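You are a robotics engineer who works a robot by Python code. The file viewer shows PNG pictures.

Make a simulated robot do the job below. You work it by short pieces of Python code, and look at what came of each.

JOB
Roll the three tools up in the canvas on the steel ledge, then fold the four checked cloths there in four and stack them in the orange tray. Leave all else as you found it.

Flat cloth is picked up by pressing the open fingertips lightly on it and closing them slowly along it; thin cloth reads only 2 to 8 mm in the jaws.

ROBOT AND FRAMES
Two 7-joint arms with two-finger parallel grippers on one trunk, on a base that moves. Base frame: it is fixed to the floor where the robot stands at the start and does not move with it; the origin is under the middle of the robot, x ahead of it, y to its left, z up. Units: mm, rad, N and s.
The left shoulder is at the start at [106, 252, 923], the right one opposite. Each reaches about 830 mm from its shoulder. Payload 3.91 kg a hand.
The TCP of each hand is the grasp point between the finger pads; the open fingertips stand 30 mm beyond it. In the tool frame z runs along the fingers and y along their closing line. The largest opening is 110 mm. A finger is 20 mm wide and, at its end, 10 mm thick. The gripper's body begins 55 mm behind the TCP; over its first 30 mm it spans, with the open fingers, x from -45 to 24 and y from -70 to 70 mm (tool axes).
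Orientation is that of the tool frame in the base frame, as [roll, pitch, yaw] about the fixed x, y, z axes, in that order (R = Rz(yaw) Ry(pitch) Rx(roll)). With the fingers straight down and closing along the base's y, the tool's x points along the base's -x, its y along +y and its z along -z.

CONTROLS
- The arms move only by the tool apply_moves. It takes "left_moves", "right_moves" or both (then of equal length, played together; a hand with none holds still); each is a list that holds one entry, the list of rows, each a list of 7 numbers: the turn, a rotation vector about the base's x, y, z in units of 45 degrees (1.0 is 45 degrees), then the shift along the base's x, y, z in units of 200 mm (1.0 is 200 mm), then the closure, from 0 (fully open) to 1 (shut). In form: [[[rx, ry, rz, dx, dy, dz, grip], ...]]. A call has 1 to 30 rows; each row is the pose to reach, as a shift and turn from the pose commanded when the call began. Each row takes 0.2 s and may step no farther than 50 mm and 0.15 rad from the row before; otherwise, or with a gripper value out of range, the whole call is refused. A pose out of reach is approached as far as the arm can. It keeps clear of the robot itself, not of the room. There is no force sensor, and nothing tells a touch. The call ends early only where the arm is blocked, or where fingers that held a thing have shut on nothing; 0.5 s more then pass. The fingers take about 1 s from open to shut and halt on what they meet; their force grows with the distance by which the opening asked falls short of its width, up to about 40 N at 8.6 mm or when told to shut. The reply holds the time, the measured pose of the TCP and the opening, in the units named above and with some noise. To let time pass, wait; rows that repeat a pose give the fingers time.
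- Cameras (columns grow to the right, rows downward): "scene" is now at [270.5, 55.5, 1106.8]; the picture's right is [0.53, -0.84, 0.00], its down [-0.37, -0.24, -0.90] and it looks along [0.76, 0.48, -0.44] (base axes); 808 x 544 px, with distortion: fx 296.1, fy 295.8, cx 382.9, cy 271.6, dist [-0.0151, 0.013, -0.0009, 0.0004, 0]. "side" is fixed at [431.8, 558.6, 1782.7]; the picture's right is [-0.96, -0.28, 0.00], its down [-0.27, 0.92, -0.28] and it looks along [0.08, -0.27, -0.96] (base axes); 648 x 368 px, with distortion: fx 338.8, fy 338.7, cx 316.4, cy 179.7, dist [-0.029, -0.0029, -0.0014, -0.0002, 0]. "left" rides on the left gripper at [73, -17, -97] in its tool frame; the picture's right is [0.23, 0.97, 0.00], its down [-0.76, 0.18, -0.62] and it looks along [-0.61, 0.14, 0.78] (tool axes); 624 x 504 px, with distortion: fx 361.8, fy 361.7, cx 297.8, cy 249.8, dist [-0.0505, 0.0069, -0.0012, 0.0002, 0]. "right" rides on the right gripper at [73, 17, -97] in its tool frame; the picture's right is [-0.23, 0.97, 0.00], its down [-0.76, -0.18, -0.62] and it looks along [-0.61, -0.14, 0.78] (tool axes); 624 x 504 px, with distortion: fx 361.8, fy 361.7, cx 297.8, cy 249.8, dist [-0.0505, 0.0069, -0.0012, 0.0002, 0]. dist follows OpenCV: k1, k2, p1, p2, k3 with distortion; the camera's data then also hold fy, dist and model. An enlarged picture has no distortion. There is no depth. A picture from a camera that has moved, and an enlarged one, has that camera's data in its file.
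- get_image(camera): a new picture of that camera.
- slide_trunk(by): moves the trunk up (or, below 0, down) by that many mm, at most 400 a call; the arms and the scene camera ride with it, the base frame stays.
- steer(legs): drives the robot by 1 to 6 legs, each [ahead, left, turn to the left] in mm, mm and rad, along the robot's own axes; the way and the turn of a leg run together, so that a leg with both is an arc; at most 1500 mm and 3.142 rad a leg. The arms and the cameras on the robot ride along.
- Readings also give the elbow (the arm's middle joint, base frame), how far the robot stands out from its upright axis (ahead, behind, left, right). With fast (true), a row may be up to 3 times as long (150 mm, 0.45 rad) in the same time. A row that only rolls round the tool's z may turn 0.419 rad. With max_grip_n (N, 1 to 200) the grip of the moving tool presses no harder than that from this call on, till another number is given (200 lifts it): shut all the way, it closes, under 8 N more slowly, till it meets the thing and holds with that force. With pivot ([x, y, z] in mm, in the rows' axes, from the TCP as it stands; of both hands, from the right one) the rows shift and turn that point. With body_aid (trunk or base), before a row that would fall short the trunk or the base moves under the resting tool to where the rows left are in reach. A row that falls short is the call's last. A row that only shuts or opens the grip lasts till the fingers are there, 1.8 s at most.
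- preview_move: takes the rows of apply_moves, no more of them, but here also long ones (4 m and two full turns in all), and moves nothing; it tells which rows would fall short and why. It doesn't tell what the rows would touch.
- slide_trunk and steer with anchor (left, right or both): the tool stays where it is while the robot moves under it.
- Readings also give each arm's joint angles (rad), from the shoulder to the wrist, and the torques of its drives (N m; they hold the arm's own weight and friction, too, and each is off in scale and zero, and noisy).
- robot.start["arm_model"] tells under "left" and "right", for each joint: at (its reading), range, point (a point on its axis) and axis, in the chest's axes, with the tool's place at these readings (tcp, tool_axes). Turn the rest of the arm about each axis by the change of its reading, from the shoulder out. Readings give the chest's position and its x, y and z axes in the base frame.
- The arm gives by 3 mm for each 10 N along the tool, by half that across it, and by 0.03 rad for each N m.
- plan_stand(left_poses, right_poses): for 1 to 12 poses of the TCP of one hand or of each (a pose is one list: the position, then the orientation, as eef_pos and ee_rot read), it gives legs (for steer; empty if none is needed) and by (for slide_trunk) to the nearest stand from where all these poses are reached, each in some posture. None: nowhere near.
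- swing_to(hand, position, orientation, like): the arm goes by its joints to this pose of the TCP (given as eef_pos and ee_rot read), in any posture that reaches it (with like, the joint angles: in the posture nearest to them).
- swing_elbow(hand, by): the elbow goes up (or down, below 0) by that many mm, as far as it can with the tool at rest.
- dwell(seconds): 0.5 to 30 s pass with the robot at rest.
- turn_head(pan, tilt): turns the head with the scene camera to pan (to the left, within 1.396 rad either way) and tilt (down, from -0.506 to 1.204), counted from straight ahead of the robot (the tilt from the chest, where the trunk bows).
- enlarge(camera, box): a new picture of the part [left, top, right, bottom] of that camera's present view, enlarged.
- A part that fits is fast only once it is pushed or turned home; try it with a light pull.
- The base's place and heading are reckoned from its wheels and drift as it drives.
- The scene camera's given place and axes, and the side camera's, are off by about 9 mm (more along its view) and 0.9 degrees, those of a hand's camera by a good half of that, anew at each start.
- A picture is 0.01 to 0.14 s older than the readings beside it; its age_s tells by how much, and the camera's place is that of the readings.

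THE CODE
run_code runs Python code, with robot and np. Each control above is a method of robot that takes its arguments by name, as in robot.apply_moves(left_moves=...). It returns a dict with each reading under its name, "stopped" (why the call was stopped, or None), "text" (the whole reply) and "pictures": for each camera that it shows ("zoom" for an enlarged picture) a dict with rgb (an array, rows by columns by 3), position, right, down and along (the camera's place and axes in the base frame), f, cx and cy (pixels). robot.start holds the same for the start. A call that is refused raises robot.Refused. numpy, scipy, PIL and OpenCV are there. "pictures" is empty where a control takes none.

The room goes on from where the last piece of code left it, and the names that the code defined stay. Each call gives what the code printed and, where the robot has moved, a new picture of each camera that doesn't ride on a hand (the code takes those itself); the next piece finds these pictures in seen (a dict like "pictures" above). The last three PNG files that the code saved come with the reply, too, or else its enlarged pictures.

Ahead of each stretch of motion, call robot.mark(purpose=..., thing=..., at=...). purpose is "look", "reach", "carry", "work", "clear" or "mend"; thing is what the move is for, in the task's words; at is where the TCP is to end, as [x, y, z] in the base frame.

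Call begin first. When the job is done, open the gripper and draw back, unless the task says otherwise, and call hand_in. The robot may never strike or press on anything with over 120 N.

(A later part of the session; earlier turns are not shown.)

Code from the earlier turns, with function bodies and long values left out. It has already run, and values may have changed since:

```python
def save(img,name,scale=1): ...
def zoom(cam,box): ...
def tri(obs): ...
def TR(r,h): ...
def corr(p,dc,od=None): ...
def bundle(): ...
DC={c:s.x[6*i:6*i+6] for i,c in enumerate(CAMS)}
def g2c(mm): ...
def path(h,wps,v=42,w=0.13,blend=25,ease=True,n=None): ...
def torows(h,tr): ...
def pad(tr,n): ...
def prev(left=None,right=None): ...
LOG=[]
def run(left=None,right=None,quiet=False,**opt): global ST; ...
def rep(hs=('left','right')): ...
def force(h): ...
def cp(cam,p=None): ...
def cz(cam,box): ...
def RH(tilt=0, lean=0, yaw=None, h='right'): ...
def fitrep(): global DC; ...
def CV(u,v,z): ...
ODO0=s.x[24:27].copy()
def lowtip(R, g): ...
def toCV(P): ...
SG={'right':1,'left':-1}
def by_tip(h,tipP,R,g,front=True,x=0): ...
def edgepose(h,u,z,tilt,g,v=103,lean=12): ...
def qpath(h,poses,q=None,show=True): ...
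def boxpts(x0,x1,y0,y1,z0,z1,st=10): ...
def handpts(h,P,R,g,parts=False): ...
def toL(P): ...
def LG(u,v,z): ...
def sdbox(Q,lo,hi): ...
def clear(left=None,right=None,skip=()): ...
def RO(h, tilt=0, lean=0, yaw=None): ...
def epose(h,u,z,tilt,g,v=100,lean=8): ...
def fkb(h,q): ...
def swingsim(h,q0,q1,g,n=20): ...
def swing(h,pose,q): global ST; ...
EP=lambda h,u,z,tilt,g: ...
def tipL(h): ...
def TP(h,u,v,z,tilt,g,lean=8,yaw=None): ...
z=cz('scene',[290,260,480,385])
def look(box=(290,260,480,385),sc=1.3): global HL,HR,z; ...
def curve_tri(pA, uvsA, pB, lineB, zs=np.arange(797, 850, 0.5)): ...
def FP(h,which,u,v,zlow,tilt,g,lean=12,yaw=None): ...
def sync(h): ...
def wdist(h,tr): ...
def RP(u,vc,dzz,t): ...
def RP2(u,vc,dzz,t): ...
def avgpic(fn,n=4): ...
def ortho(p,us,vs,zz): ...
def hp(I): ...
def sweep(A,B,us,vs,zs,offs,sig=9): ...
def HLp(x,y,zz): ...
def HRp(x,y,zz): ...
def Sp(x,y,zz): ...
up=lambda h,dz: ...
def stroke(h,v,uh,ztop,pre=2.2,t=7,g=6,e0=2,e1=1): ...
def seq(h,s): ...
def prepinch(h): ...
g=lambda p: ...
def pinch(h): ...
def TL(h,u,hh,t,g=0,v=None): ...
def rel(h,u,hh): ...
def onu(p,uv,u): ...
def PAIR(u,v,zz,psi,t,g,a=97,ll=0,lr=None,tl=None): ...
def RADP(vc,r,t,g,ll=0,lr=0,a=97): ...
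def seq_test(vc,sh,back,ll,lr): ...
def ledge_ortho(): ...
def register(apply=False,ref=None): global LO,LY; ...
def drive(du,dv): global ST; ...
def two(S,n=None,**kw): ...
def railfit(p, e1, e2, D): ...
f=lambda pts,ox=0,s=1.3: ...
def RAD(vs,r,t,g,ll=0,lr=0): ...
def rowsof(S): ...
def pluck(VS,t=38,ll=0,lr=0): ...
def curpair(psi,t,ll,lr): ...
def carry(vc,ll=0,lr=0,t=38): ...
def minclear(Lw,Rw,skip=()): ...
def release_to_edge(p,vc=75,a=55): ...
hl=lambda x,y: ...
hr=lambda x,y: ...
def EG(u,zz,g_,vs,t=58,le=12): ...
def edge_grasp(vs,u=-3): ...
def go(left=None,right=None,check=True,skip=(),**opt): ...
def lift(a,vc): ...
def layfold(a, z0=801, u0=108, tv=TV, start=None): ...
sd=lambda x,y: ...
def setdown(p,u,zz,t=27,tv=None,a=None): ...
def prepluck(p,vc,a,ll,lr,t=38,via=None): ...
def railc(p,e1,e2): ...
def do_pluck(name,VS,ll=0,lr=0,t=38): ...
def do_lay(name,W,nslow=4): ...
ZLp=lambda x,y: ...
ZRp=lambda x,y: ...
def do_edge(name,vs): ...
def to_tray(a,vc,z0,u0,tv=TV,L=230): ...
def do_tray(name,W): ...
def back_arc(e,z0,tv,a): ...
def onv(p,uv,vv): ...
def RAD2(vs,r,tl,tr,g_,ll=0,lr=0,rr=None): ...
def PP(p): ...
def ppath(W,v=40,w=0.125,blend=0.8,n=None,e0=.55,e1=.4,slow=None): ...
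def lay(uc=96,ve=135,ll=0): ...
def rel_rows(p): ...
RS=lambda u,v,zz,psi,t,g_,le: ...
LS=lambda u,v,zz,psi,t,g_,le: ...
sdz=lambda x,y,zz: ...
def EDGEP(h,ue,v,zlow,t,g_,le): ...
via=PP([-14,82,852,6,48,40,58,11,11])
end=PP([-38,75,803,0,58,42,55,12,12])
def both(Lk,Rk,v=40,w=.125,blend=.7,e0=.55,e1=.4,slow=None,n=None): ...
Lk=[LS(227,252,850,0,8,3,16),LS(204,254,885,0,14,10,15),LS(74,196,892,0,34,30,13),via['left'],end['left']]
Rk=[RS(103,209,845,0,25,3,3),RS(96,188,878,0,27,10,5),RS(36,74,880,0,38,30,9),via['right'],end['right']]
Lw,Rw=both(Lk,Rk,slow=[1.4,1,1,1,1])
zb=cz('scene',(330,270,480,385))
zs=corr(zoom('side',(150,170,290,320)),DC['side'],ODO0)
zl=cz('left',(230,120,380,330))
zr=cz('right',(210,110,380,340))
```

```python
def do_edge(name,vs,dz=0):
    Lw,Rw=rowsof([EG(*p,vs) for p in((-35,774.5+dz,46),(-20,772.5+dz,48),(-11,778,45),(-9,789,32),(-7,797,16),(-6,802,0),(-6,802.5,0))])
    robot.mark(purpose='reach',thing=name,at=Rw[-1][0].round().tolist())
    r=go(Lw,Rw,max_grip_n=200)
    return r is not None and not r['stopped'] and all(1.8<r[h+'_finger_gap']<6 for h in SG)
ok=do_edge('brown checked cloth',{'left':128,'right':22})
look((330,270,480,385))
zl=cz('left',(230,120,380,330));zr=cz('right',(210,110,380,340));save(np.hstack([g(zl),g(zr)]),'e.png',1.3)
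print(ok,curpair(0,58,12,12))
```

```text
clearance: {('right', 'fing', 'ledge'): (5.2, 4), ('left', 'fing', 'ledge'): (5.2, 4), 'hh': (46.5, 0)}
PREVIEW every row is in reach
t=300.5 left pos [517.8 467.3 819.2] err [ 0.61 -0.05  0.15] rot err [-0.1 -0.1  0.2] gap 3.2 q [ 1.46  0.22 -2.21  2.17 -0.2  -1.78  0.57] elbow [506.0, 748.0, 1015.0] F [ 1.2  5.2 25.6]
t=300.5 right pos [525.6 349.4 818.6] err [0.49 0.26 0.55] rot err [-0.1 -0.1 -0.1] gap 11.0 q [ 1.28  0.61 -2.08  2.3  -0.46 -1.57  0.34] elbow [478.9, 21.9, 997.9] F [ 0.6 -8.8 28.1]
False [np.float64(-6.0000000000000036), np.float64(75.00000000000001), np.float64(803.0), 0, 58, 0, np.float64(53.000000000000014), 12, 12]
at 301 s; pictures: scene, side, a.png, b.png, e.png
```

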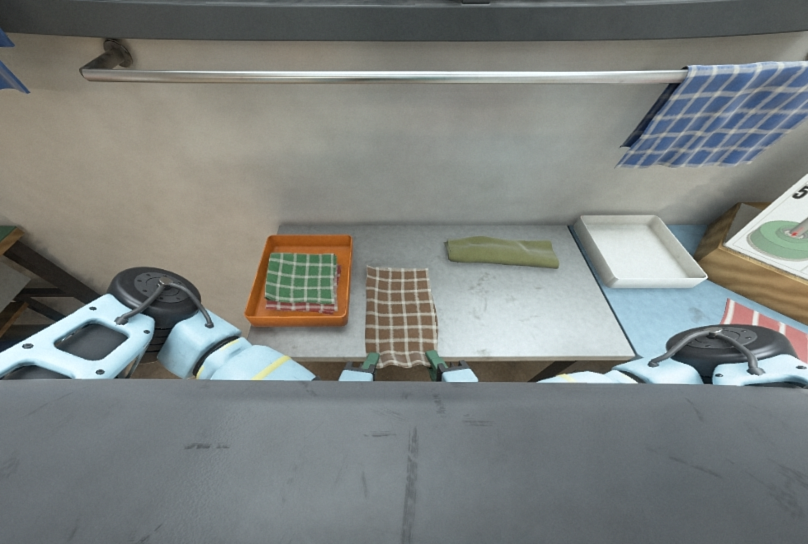

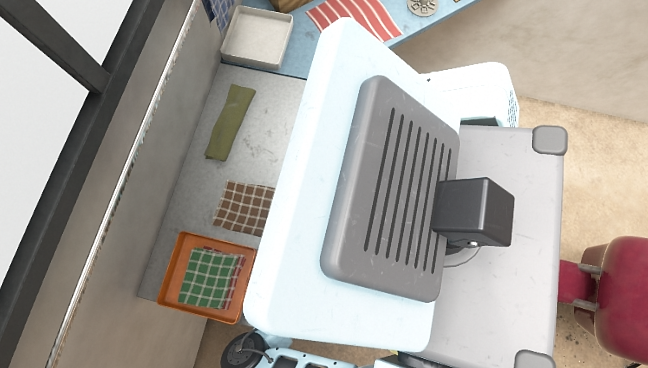

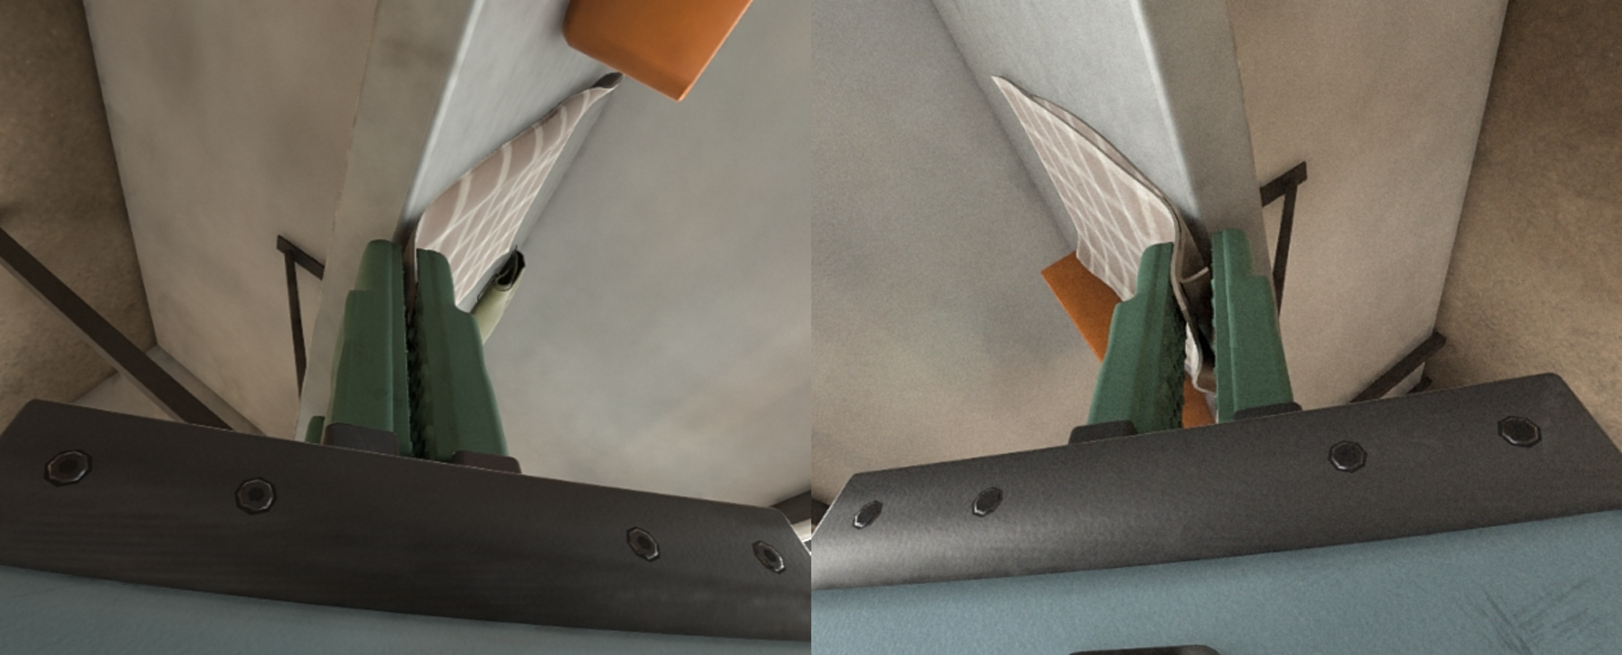

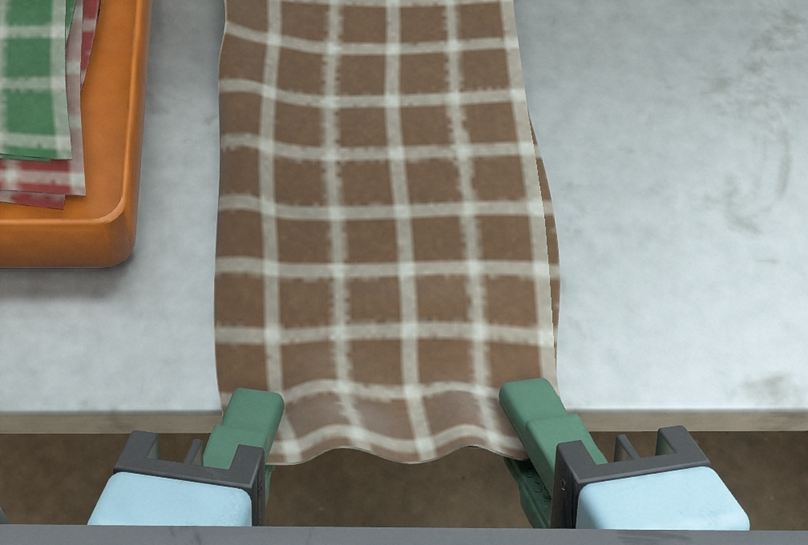

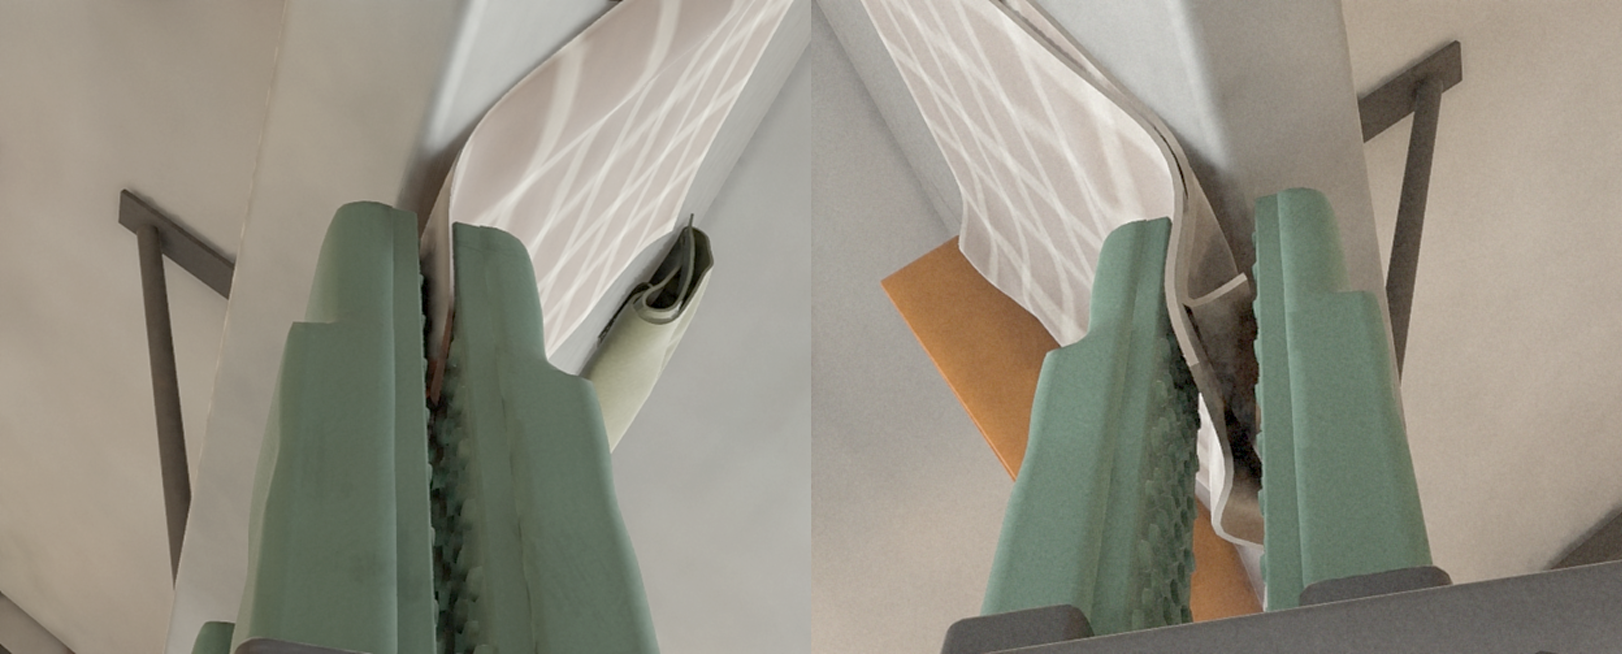

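```python
vs={'left':128,'right':22}
Rw=[EG(-10,798.5,22,vs)['right'],EG(-13.5,801,26,vs)['right']]
robot.mark(purpose='mend',thing='brown checked cloth',at=Rw[-1][0].round().tolist())
r=go(None,Rw)
zr=cz('right',(210,110,380,340));save(g(zr),'e.png',1.6)
zb=cz('scene',(350,320,460,385));save(zb['rgb'],'c.png')
```

```text
clearance: {('right', 'fing', 'ledge'): (8.2, 0), 'hh': (46.7, 0)}
PREVIEW every row is in reach
t=301.2 right pos [525.2 349.4 827.7] err [0.7  0.31 0.13] rot err [-0.1 -0.1 -0.1] gap 25.8 q [ 1.29  0.62 -2.07  2.33 -0.45 -1.59  0.33] elbow [479.9, 21.0, 1000.0] F [ 1.9 -8.4 27.4]
at 301 s; pictures: scene, side, e.png, c.png
```

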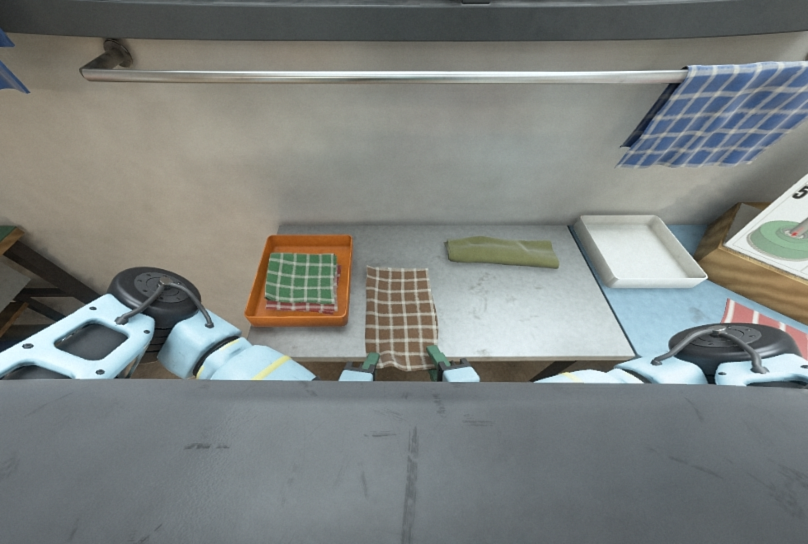

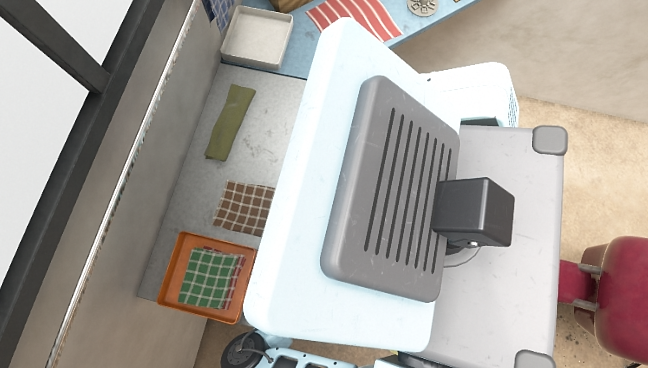

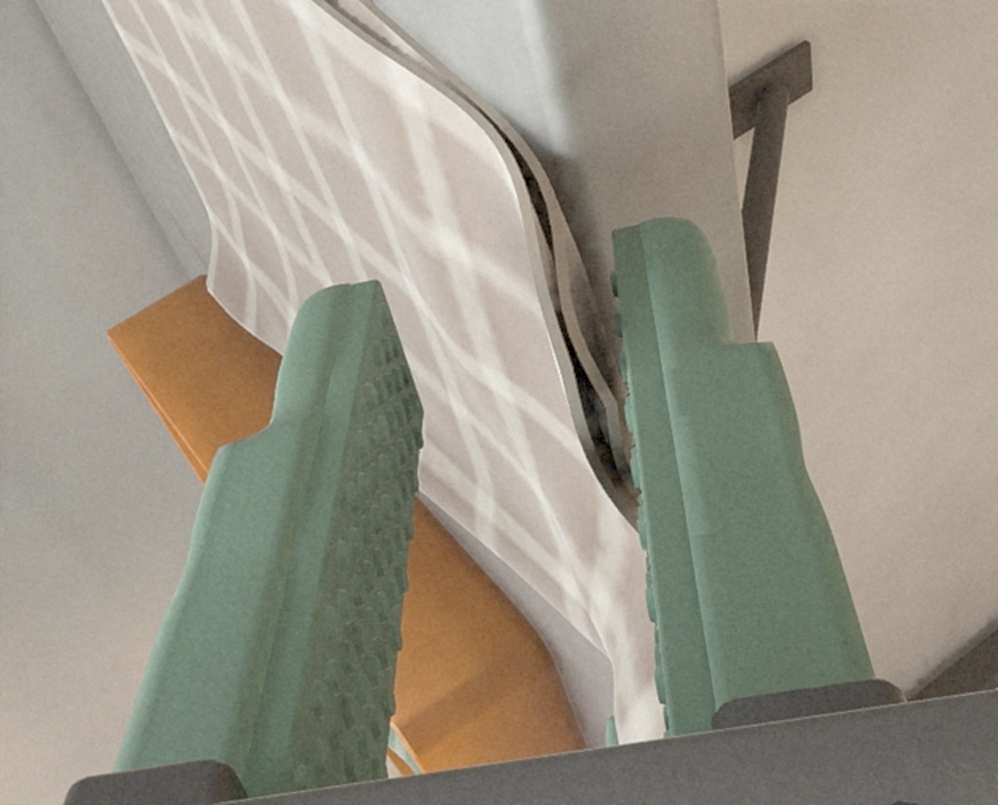

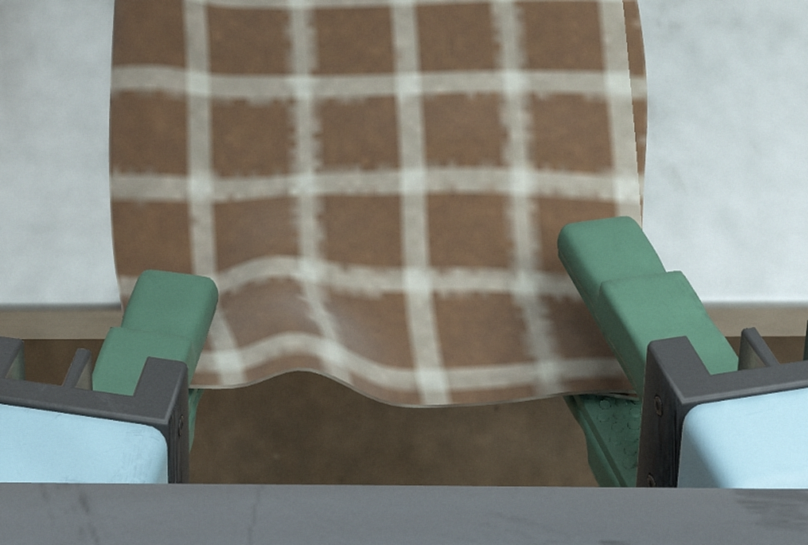

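```python
Rw=[EG(-13,801.5,14,vs)['right'],EG(-12,802,0,vs)['right'],EG(-11.5,802.5,0,vs)['right']]
robot.mark(purpose='mend',thing='brown checked cloth',at=Rw[-1][0].round().tolist())
r=go(None,Rw)
zl=cz('left',(230,120,380,330));zr=cz('right',(210,110,380,340));save(np.hstack([g(zl),g(zr)]),'e.png',1.3)
zb=cz('scene',(350,320,460,385));save(zb['rgb'],'c.png')
print(tipL('left'),tipL('right'))
```

```text
clearance: {('right', 'fing', 'ledge'): (10.7, 2), 'hh': (46.7, 0)}
PREVIEW every row is in reach
t=302.0 right pos [520.2 349.3 819.2] err [0.58 0.53 1.15] rot err [ 0.  -0.2 -0.2] gap 2.6 q [ 1.27  0.61 -2.08  2.31 -0.48 -1.59  0.34] elbow [475.9, 22.0, 993.9] F [-1.  -8.2 24.3]
[ -6.  128.  803.5] [-11.5  22.  802.5]
at 302 s; pictures: scene, side, e.png, c.png
```

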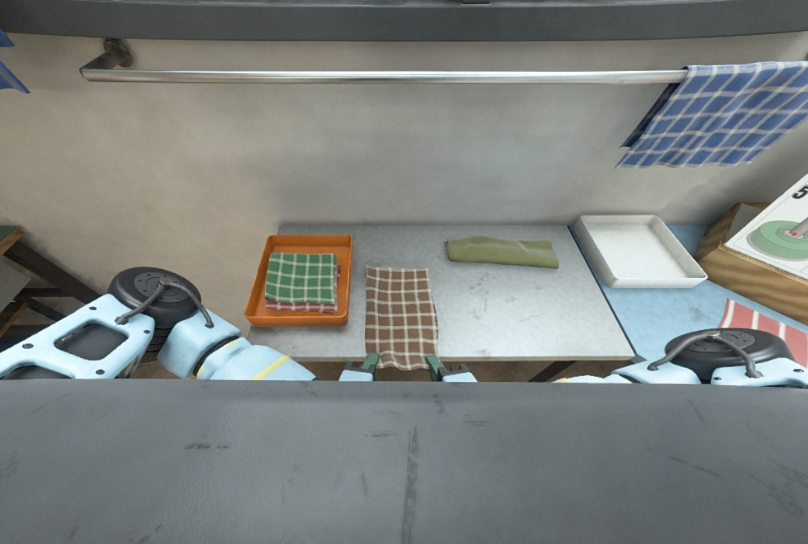

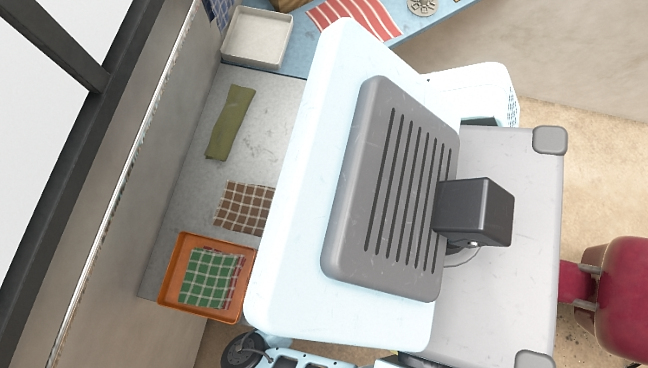

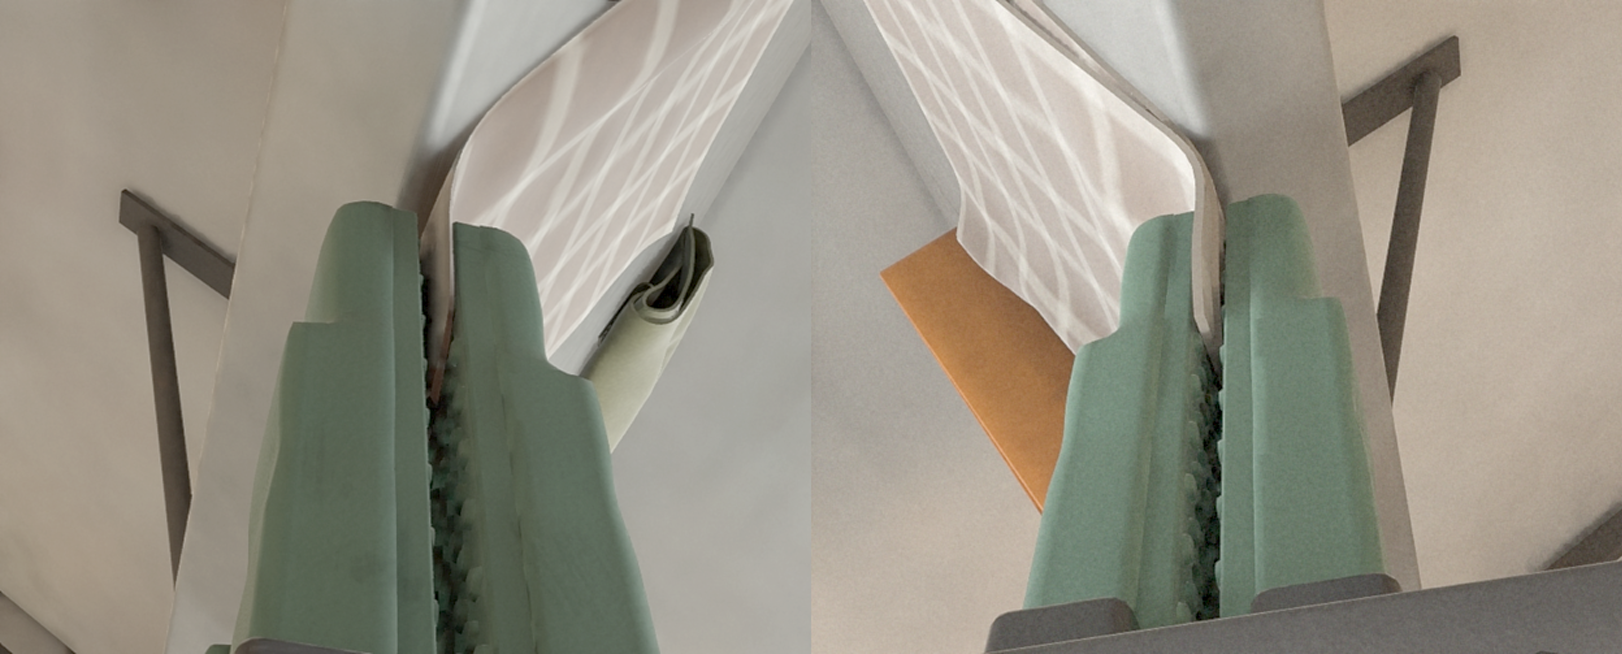

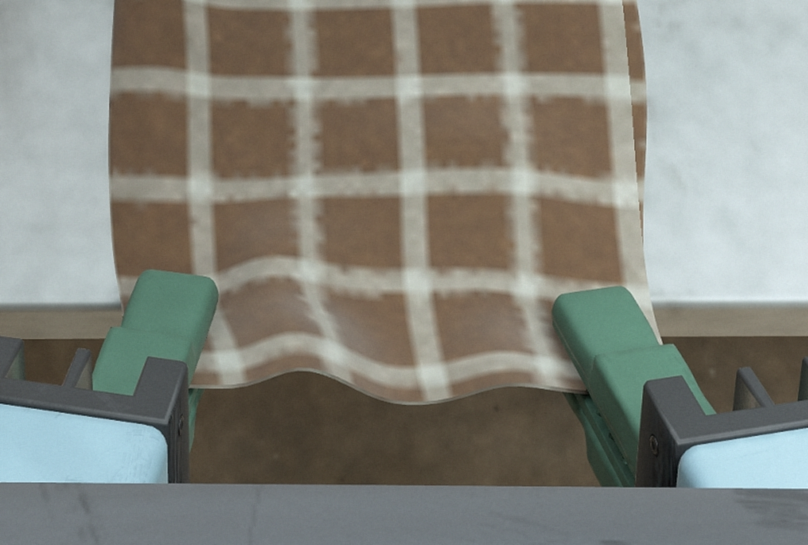

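```python
z0=822;u0=98;tv=283;a=54
W=to_tray(a,75,z0,u0,tv)
W[0]=curpair(-3,58,12,12)
W=[list(p)+[0]*(11-len(p)) for p in W]
W[1][3]=-1.5;W[1][10]=3
for p in W[2:]: p[10]=5
Lw,Rw=ppath(W,v=38,slow=[1,1,1,1,1.15,2.0,1.6,1.45],blend=.7);print(wdist('left',Lw),wdist('right',Rw))
r=do_tray('brown checked cloth',W)
look((220,210,390,345))
```

```text
[337. 320. 312. 310. 315. 325. 334. 342. 355. 358. 348. 340. 333. 328.
 325. 324. 331. 343. 357. 372. 388. 402. 408.] [303. 283. 275. 276. 286. 302. 316. 329. 347. 366. 384. 405. 425. 443.
 456. 459. 464. 473. 483. 494. 506. 517. 522.]
23
clearance: {('right', 'fing', 'ledge'): (13.5, 0), ('left', 'fing', 'ledge'): (9.6, 0), 'hh': (47.0, 0)}
PREVIEW every row is in reach
t=307.1 left pos [726.  690.9 977.4] err [ 1.07  0.17 -0.51] rot err [-0.1  0.2 -0.1] gap 2.9 q [ 1.78  0.97 -1.51  1.95  1.12 -1.08 -0.55] elbow [423.0, 952.1, 1152.9] F [-0.5  6.2 23.6]
t=307.1 right pos [732.8 571.6 983.8] err [-0.18  1.07  0.89] rot err [-0.  -0.1  0.1] gap 2.6 q [ 1.84  0.01 -1.56  1.43  0.97 -1.27 -0.15] elbow [581.9, 223.1, 1149.9] F [ 1.5 -3.9 33.9]
at 307 s; pictures: scene, side, a.png, b.png
```

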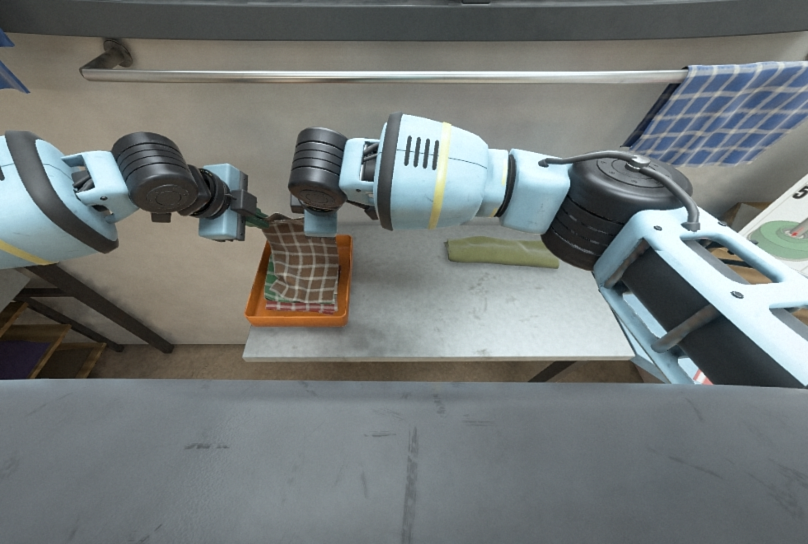

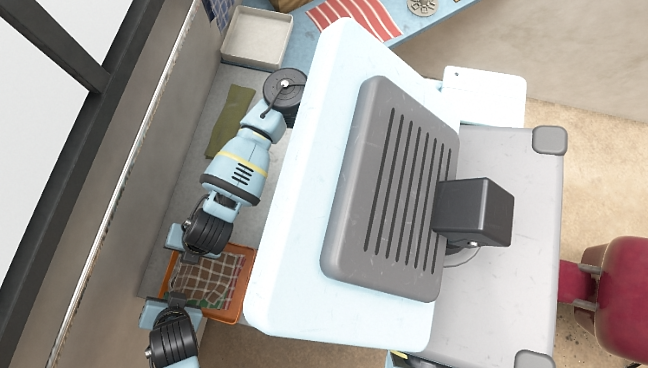

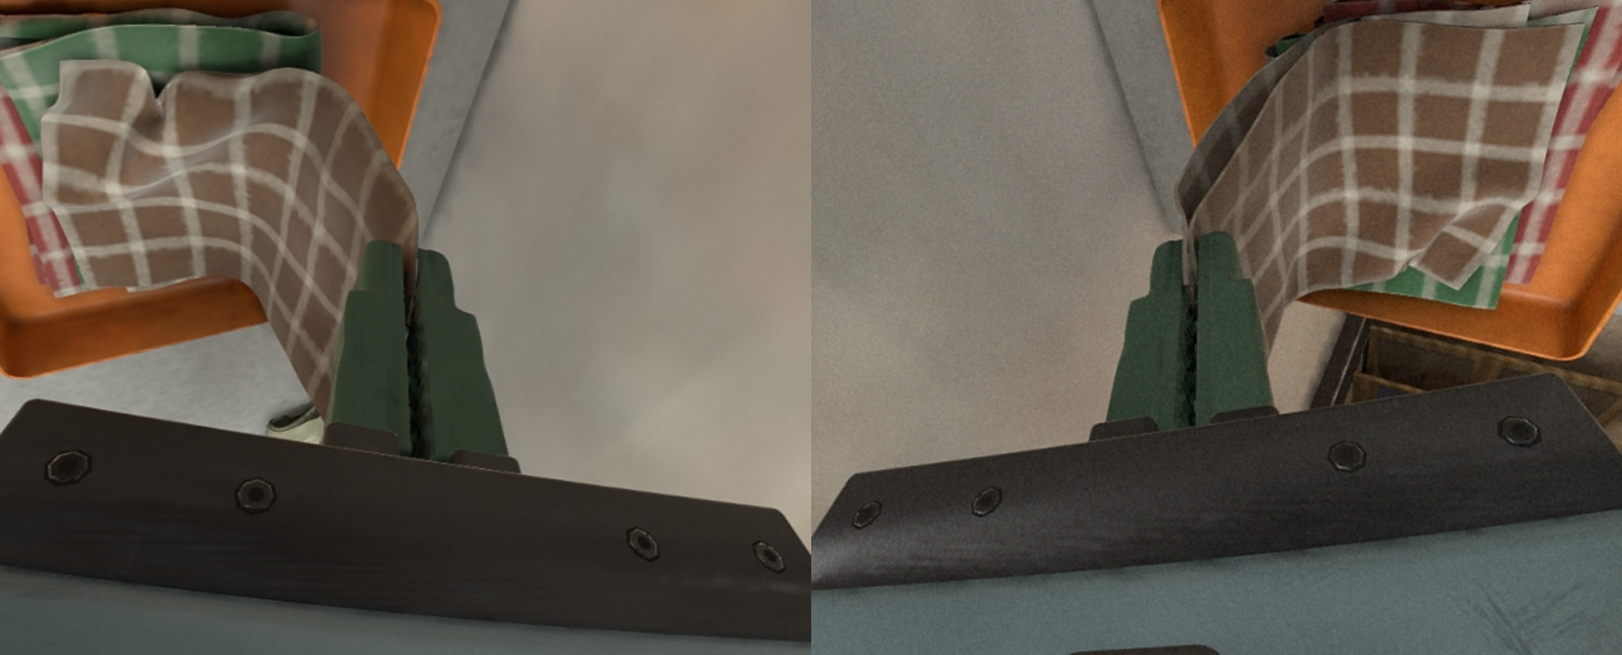

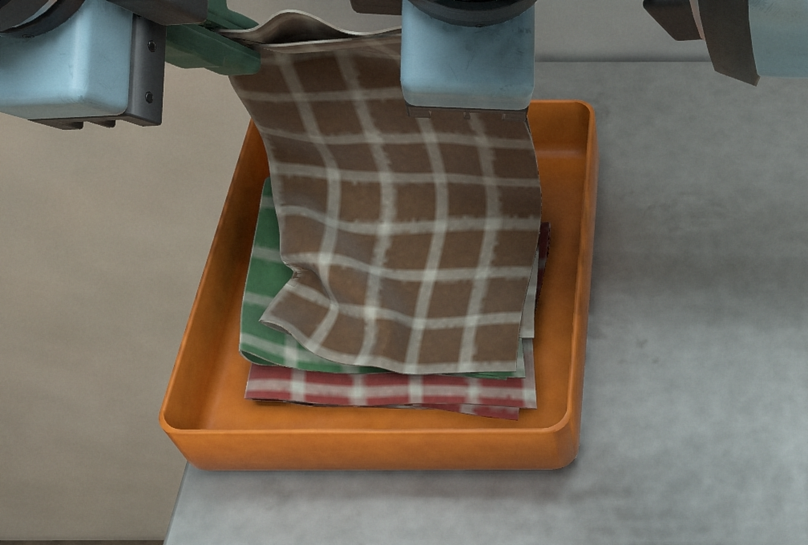

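```python
for nm,a_,b_,c_ in (('L corner',(62,60),(1460,290),(260,320)),('kink',(157,100),(1410,265),(292,278)),('R inner',(57,295),(1583,23),(515,372)),('R outer',(128,292),(1530,5),(533,338)),('green NL',None,(1497,308),(241,352)),('green FL',(320,22),(1300,297),None)):
    o=([hl(*a_)] if a_ else [])+[hr(*b_)]+([(z,c_)] if c_ else [])
    x,e=tri(o);print(nm,toL(x)[0].round(1),np.round(e,1))
zl=cz('left',(0,0,300,240));save(g(zl),'c.png',1.6)
zr=cz('right',(340,0,624,250));save(g(zr),'d.png',1.6)
zb=cz('scene',(255,240,355,320));save(g(zb),'e.png',1.2)
```

```text
L corner [129.6 345.8 836.4] [0.4 0.5 0.1]
kink [157.3 332.8 837.6] [1.7 1.1 2.5]
R inner [105.6 214.6 820.8] [9.4 8.3 1.5]
R outer [130.7 207.  819.1] [0.9 1.9 1.6]
green NL [109.3 350.6 839.1] [0.9 0.9]
green FL [219.5 366.3 848.9] [2. 2.]
at 307 s; pictures: c.png, d.png, e.png
```

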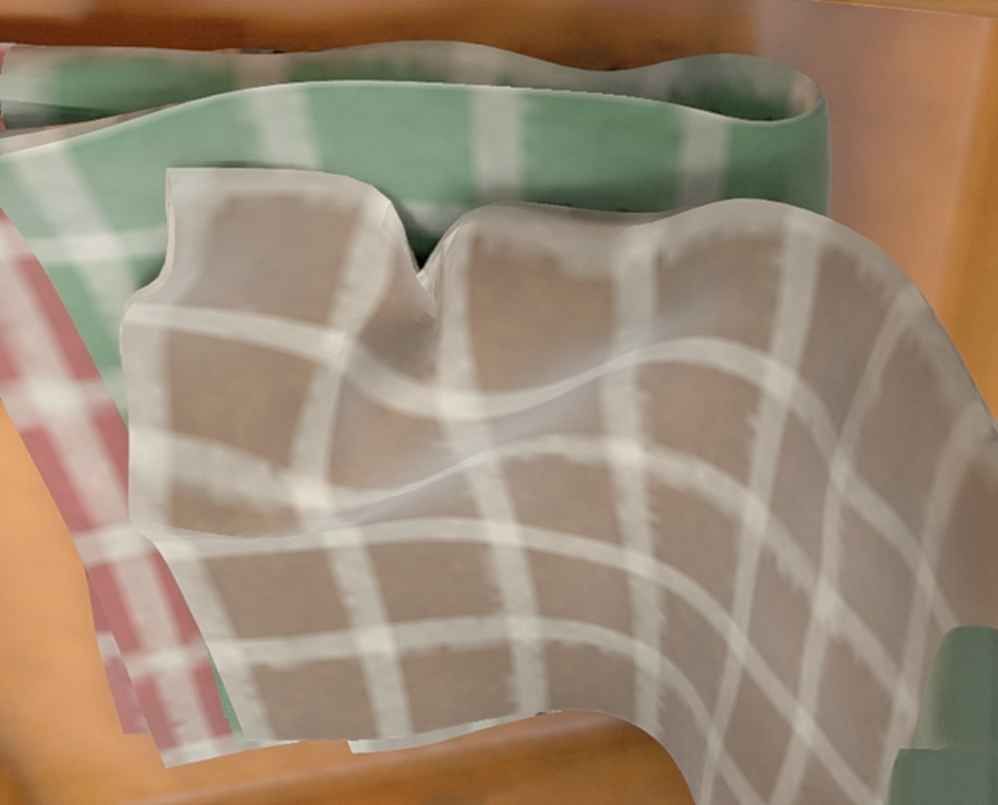

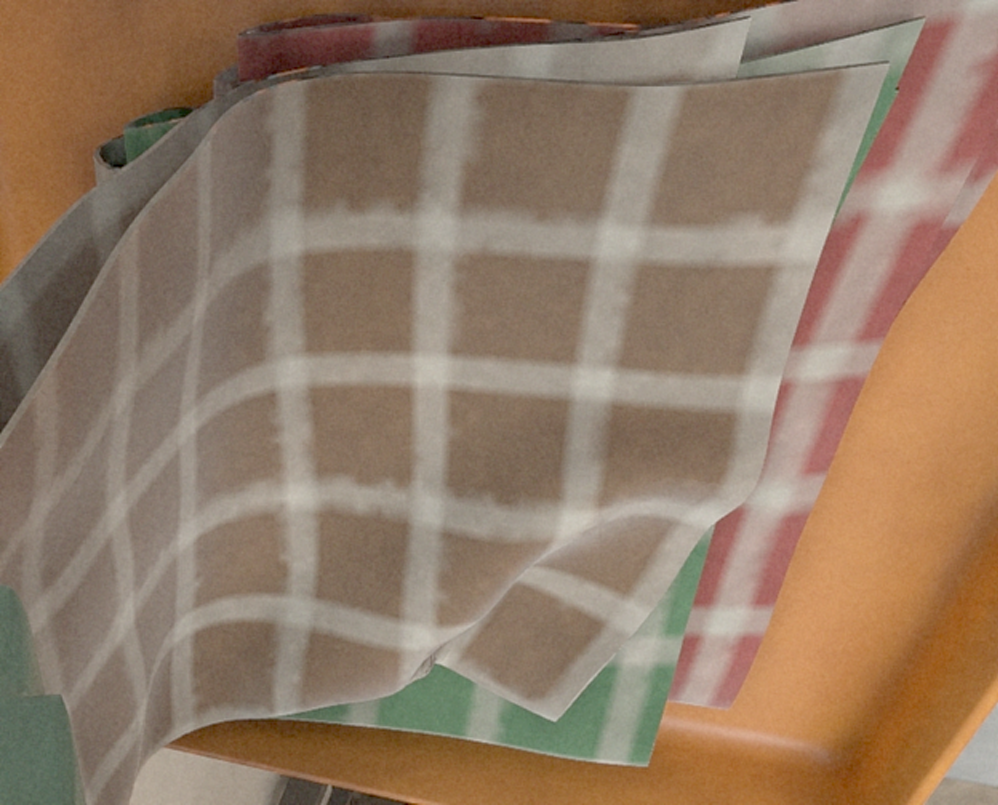

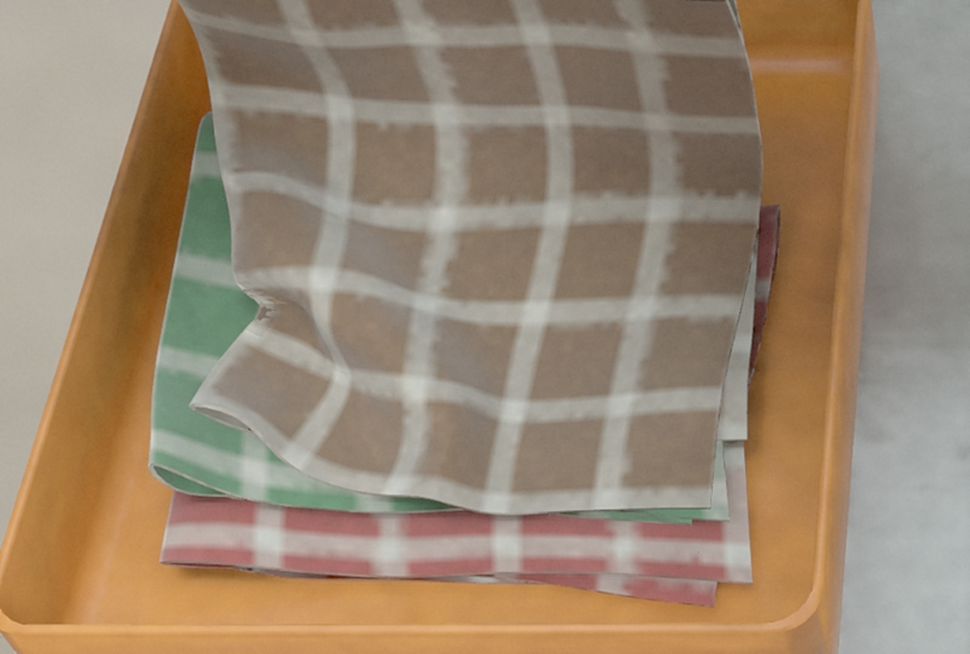

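```python
p0=W[-1];p1=[256,283,977,-6,30,0,54,12,12,0,-6]
Lw,Rw=ppath([p0,p1],v=22);print(len(Lw),wdist('right',Rw))
if minclear(Lw,Rw)>8:
    robot.mark(purpose='mend',thing='brown checked cloth',at=Rw[-1][0].round().tolist())
    r=go(Lw,Rw,check=False)
look((220,210,390,345))
zb=cz('scene',(255,240,355,320));save(g(zb),'e.png',1.2)
```

```text
5 [527. 537. 546. 556. 560.]
clearance: {'hh': (48.4, 1)}
PREVIEW every row is in reach
t=308.9 left pos [ 782.4  694.9 1005. ] err [ 1.3  -0.81 -0.41] rot err [0.1 0.  0.3] gap 2.9 q [ 1.84  0.87 -1.49  1.7   1.3  -1.06 -0.83] elbow [450.0, 929.9, 1164.9] F [ 2.7  6.3 23.2]
t=308.9 right pos [ 777.   575.5 1000.1] err [0.46 0.18 0.69] rot err [-0.1 -0.   0.3] gap 2.6 q [ 1.87 -0.06 -1.54  1.21  1.02 -1.26 -0.2 ] elbow [579.0, 249.0, 1162.0] F [ 3.3 -1.3 33.5]
at 309 s; pictures: scene, side, a.png, b.png, e.png
```

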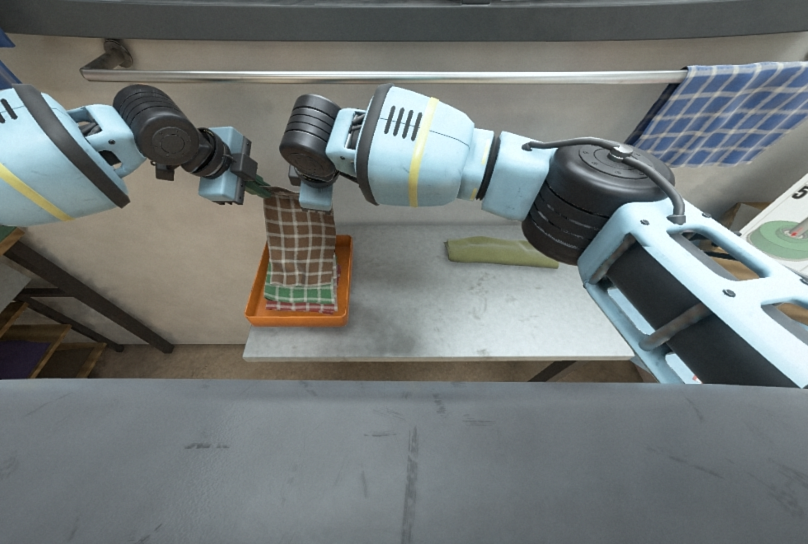

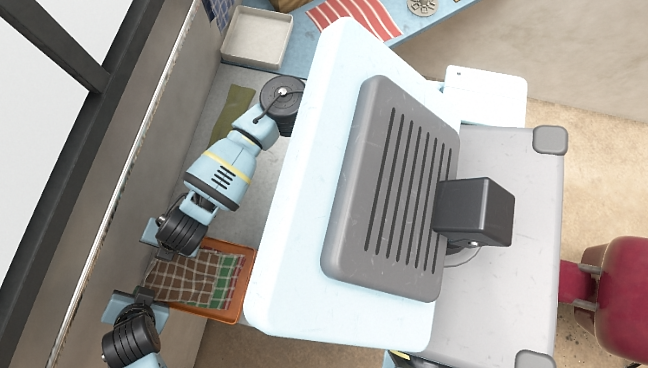

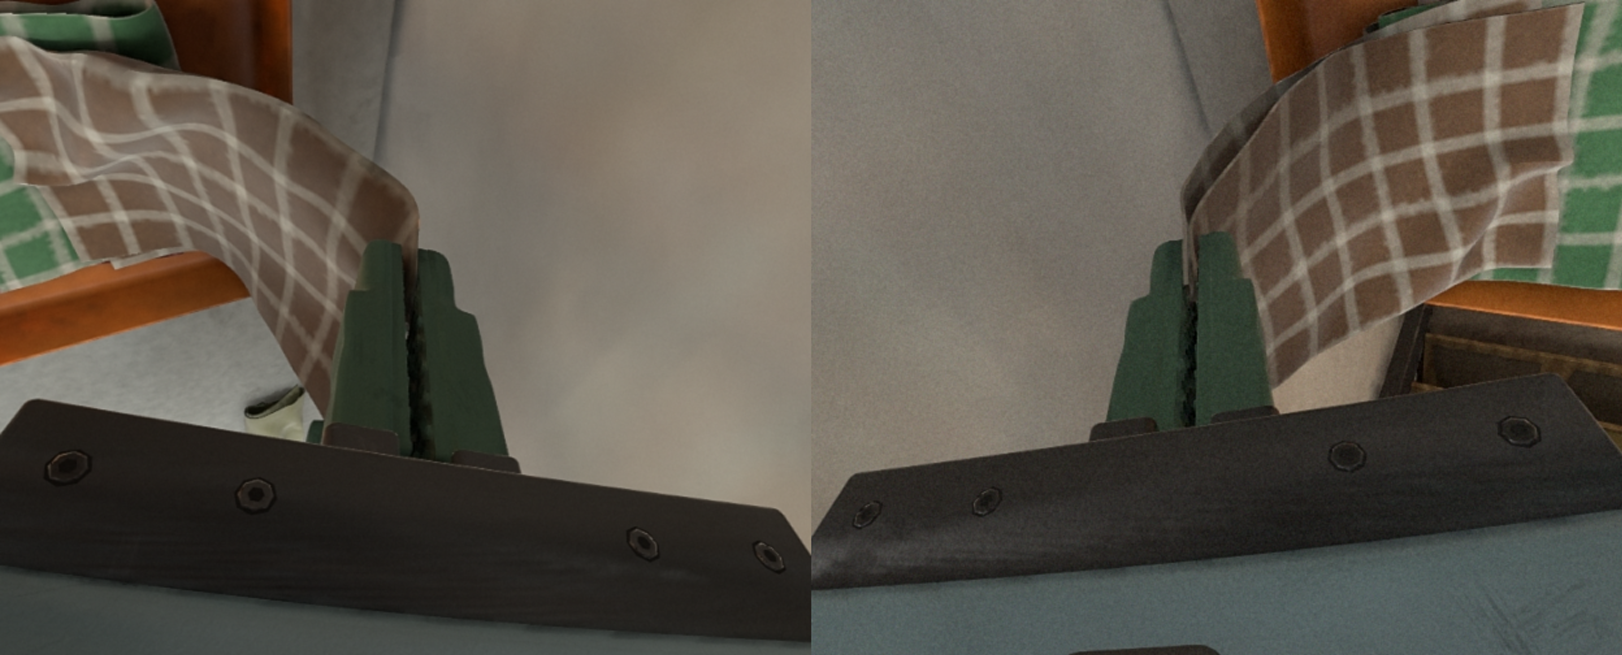

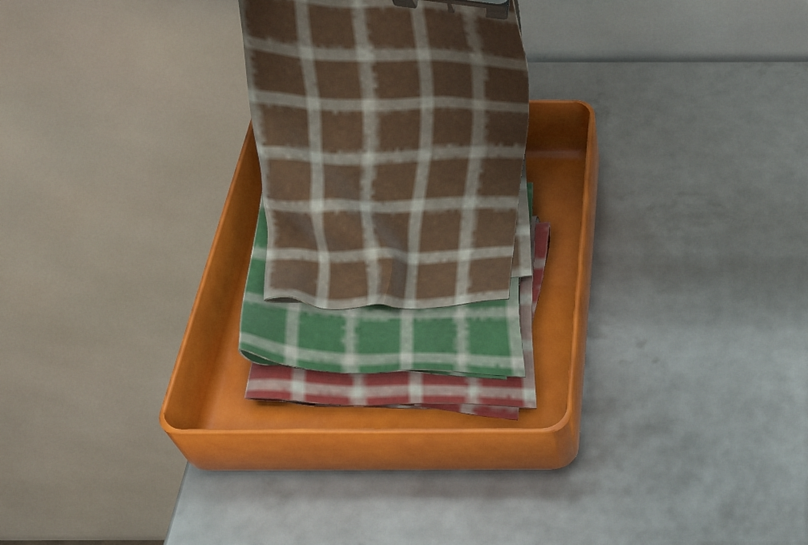

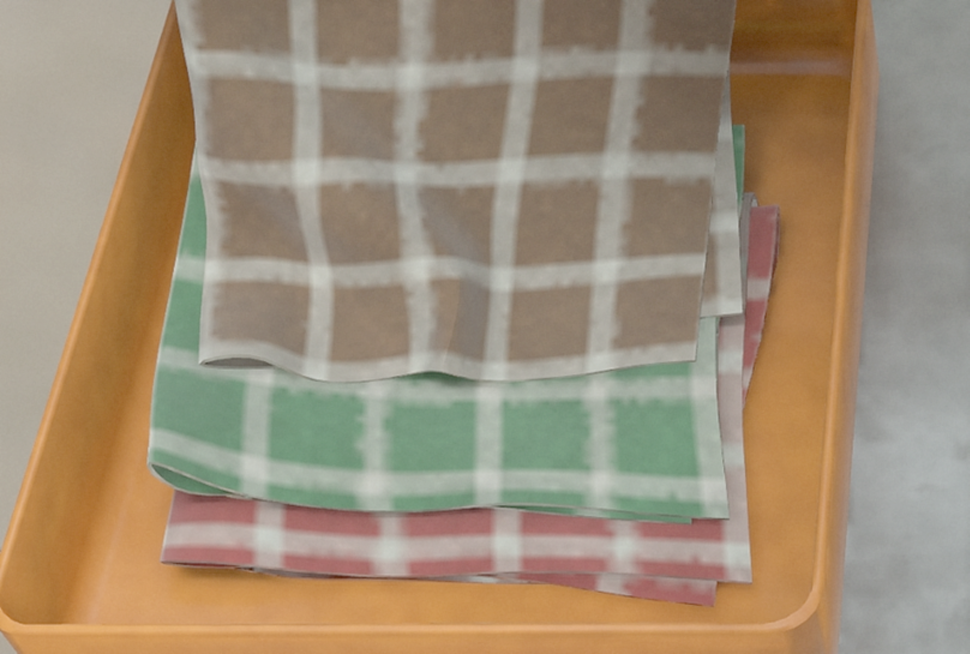

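```python
for nm,a_,b_,c_ in (('L corner',None,(1551,268),(263,298)),('R inner',(80,266),(1583,5),(510,297)),('R outer',(115,268),None,(532,275)),('green NR',(0,288),None,(524,377))):
    o=([hl(*a_)] if a_ else [])+([hr(*b_)] if b_ else [])+([(z,c_)] if c_ else [])
    x,e=tri(o);print(nm,toL(x)[0].round(1),np.round(e,1))
tv=284
W=[p1,[212,tv,1030,-4,28,0,54,12,12,0,-3],[160,tv,1066,-2,26,0,54,12,12,0,2],[104,tv,1078,0,25,0,54,12,12,0,4],[78,tv,1072,0,25,0,54,12,12,0,4],[78,tv,1052,0,25,0,54,12,12,0,2],[98,tv,1034,-1,26,0,54,12,12,0,0],[150,tv,1012,-3,28,0,54,12,12,0,-3],[195,tv,990,-5,29,0,54,12,12,0,-5],[221,tv,973,-6,30,0,54,12,12,0,-6]]
Lw,Rw=ppath(W,v=36,slow=[1,1,1.1,1.9,2.2,1.7,1.4,1.3,1.3],blend=.6);print(len(Lw),wdist('left',Lw),wdist('right',Rw));minclear(Lw,Rw);prev(Lw,Rw)
print([toL(b_[0]+30*b_[1][:,2])[0].round(0)[[0,2]].tolist() for b_ in Rw])
```

```text
L corner [145.6 348.9 832.8] [0.2 0.2]
R inner [154.9 221.1 822.9] [1.7 3.  2. ]
R outer [169.6 210.1 820.5] [0.8 0.8]
green NR [107.8 209.7 815.1] [0.4 0.4]
16 [456. 435. 412. 387. 359. 332. 313. 303. 305. 318. 337. 359. 382. 406.
 424. 433.] [552. 536. 520. 503. 484. 466. 452. 445. 446. 453. 466. 481. 497. 514.
 527. 534.]
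clearance: {'hh': (48.4, 9)}
PREVIEW every row is in reach
[[238.0, 990.0], [216.0, 1018.0], [191.0, 1042.0], [162.0, 1062.0], [133.0, 1073.0], [105.0, 1078.0], [86.0, 1075.0], [78.0, 1064.0], [84.0, 1048.0], [99.0, 1034.0], [121.0, 1023.0], [143.0, 1012.0], [166.0, 1000.0], [189.0, 988.0], [207.0, 976.0], [215.0, 970.0]]
at 309 s; pictures: scene, side
```

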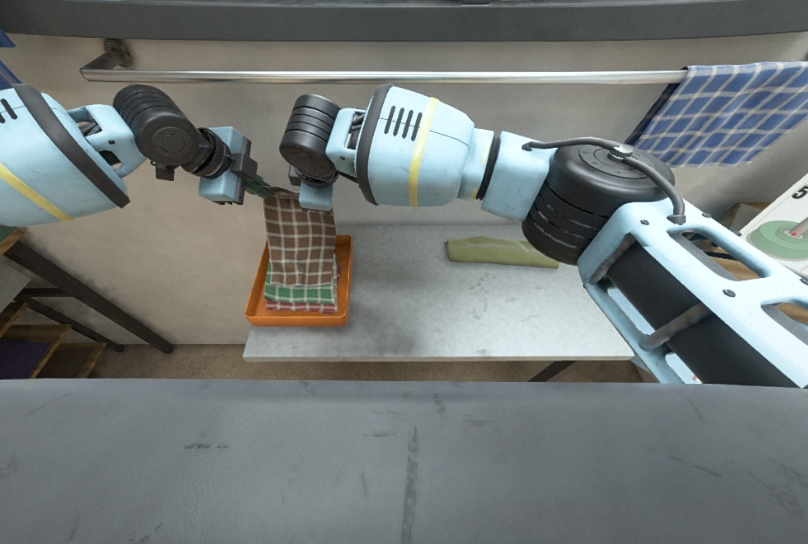

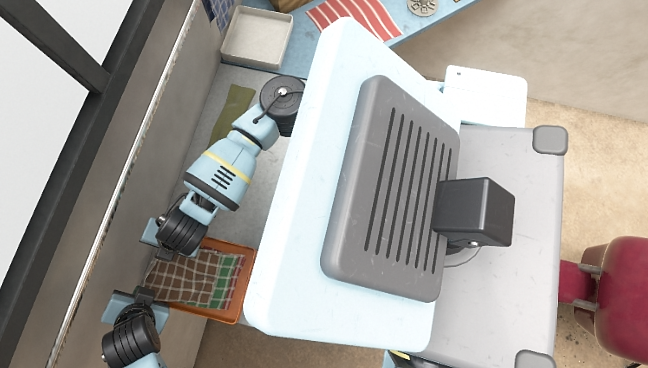

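```python
W=[p1,[212,tv,1030,-4,28,0,54,12,12,0,-3],[160,tv,1068,-2,26,0,54,12,12,0,2],[108,tv,1079,0,25,0,54,12,12,0,4],[84,tv,1074,0,25,0,54,12,12,0,4]]
Lw,Rw=ppath(W,v=36,slow=[1,1,1.1,1.7],blend=.6);print(len(Lw))
if minclear(Lw,Rw)>8:
    robot.mark(purpose='mend',thing='brown checked cloth',at=Rw[-1][0].round().tolist())
    r=go(Lw,Rw,check=False)
look((220,210,390,345))
```

```text
8
clearance: {'hh': (48.5, 3)}
PREVIEW every row is in reach
t=311.0 left pos [ 606.6  683.4 1098.6] err [ 1.2  -0.33  0.  ] rot err [-0.  -0.2  0.1] gap 2.9 q [ 2.05  1.14 -1.39  2.32  1.46 -1.39 -0.39] elbow [376.1, 981.9, 1208.0] F [ 6.5  1.6 20.8]
t=311.0 right pos [ 614.5  563.9 1102.7] err [1.05 0.38 0.1 ] rot err [ 0.2 -0.2 -0.2] gap 2.6 q [ 2.03  0.03 -1.39  1.78  1.23 -1.58  0.1 ] elbow [583.1, 218.1, 1218.2] F [ 2.7  2.3 33.2]
at 312 s; pictures: scene, side, a.png, b.png
```

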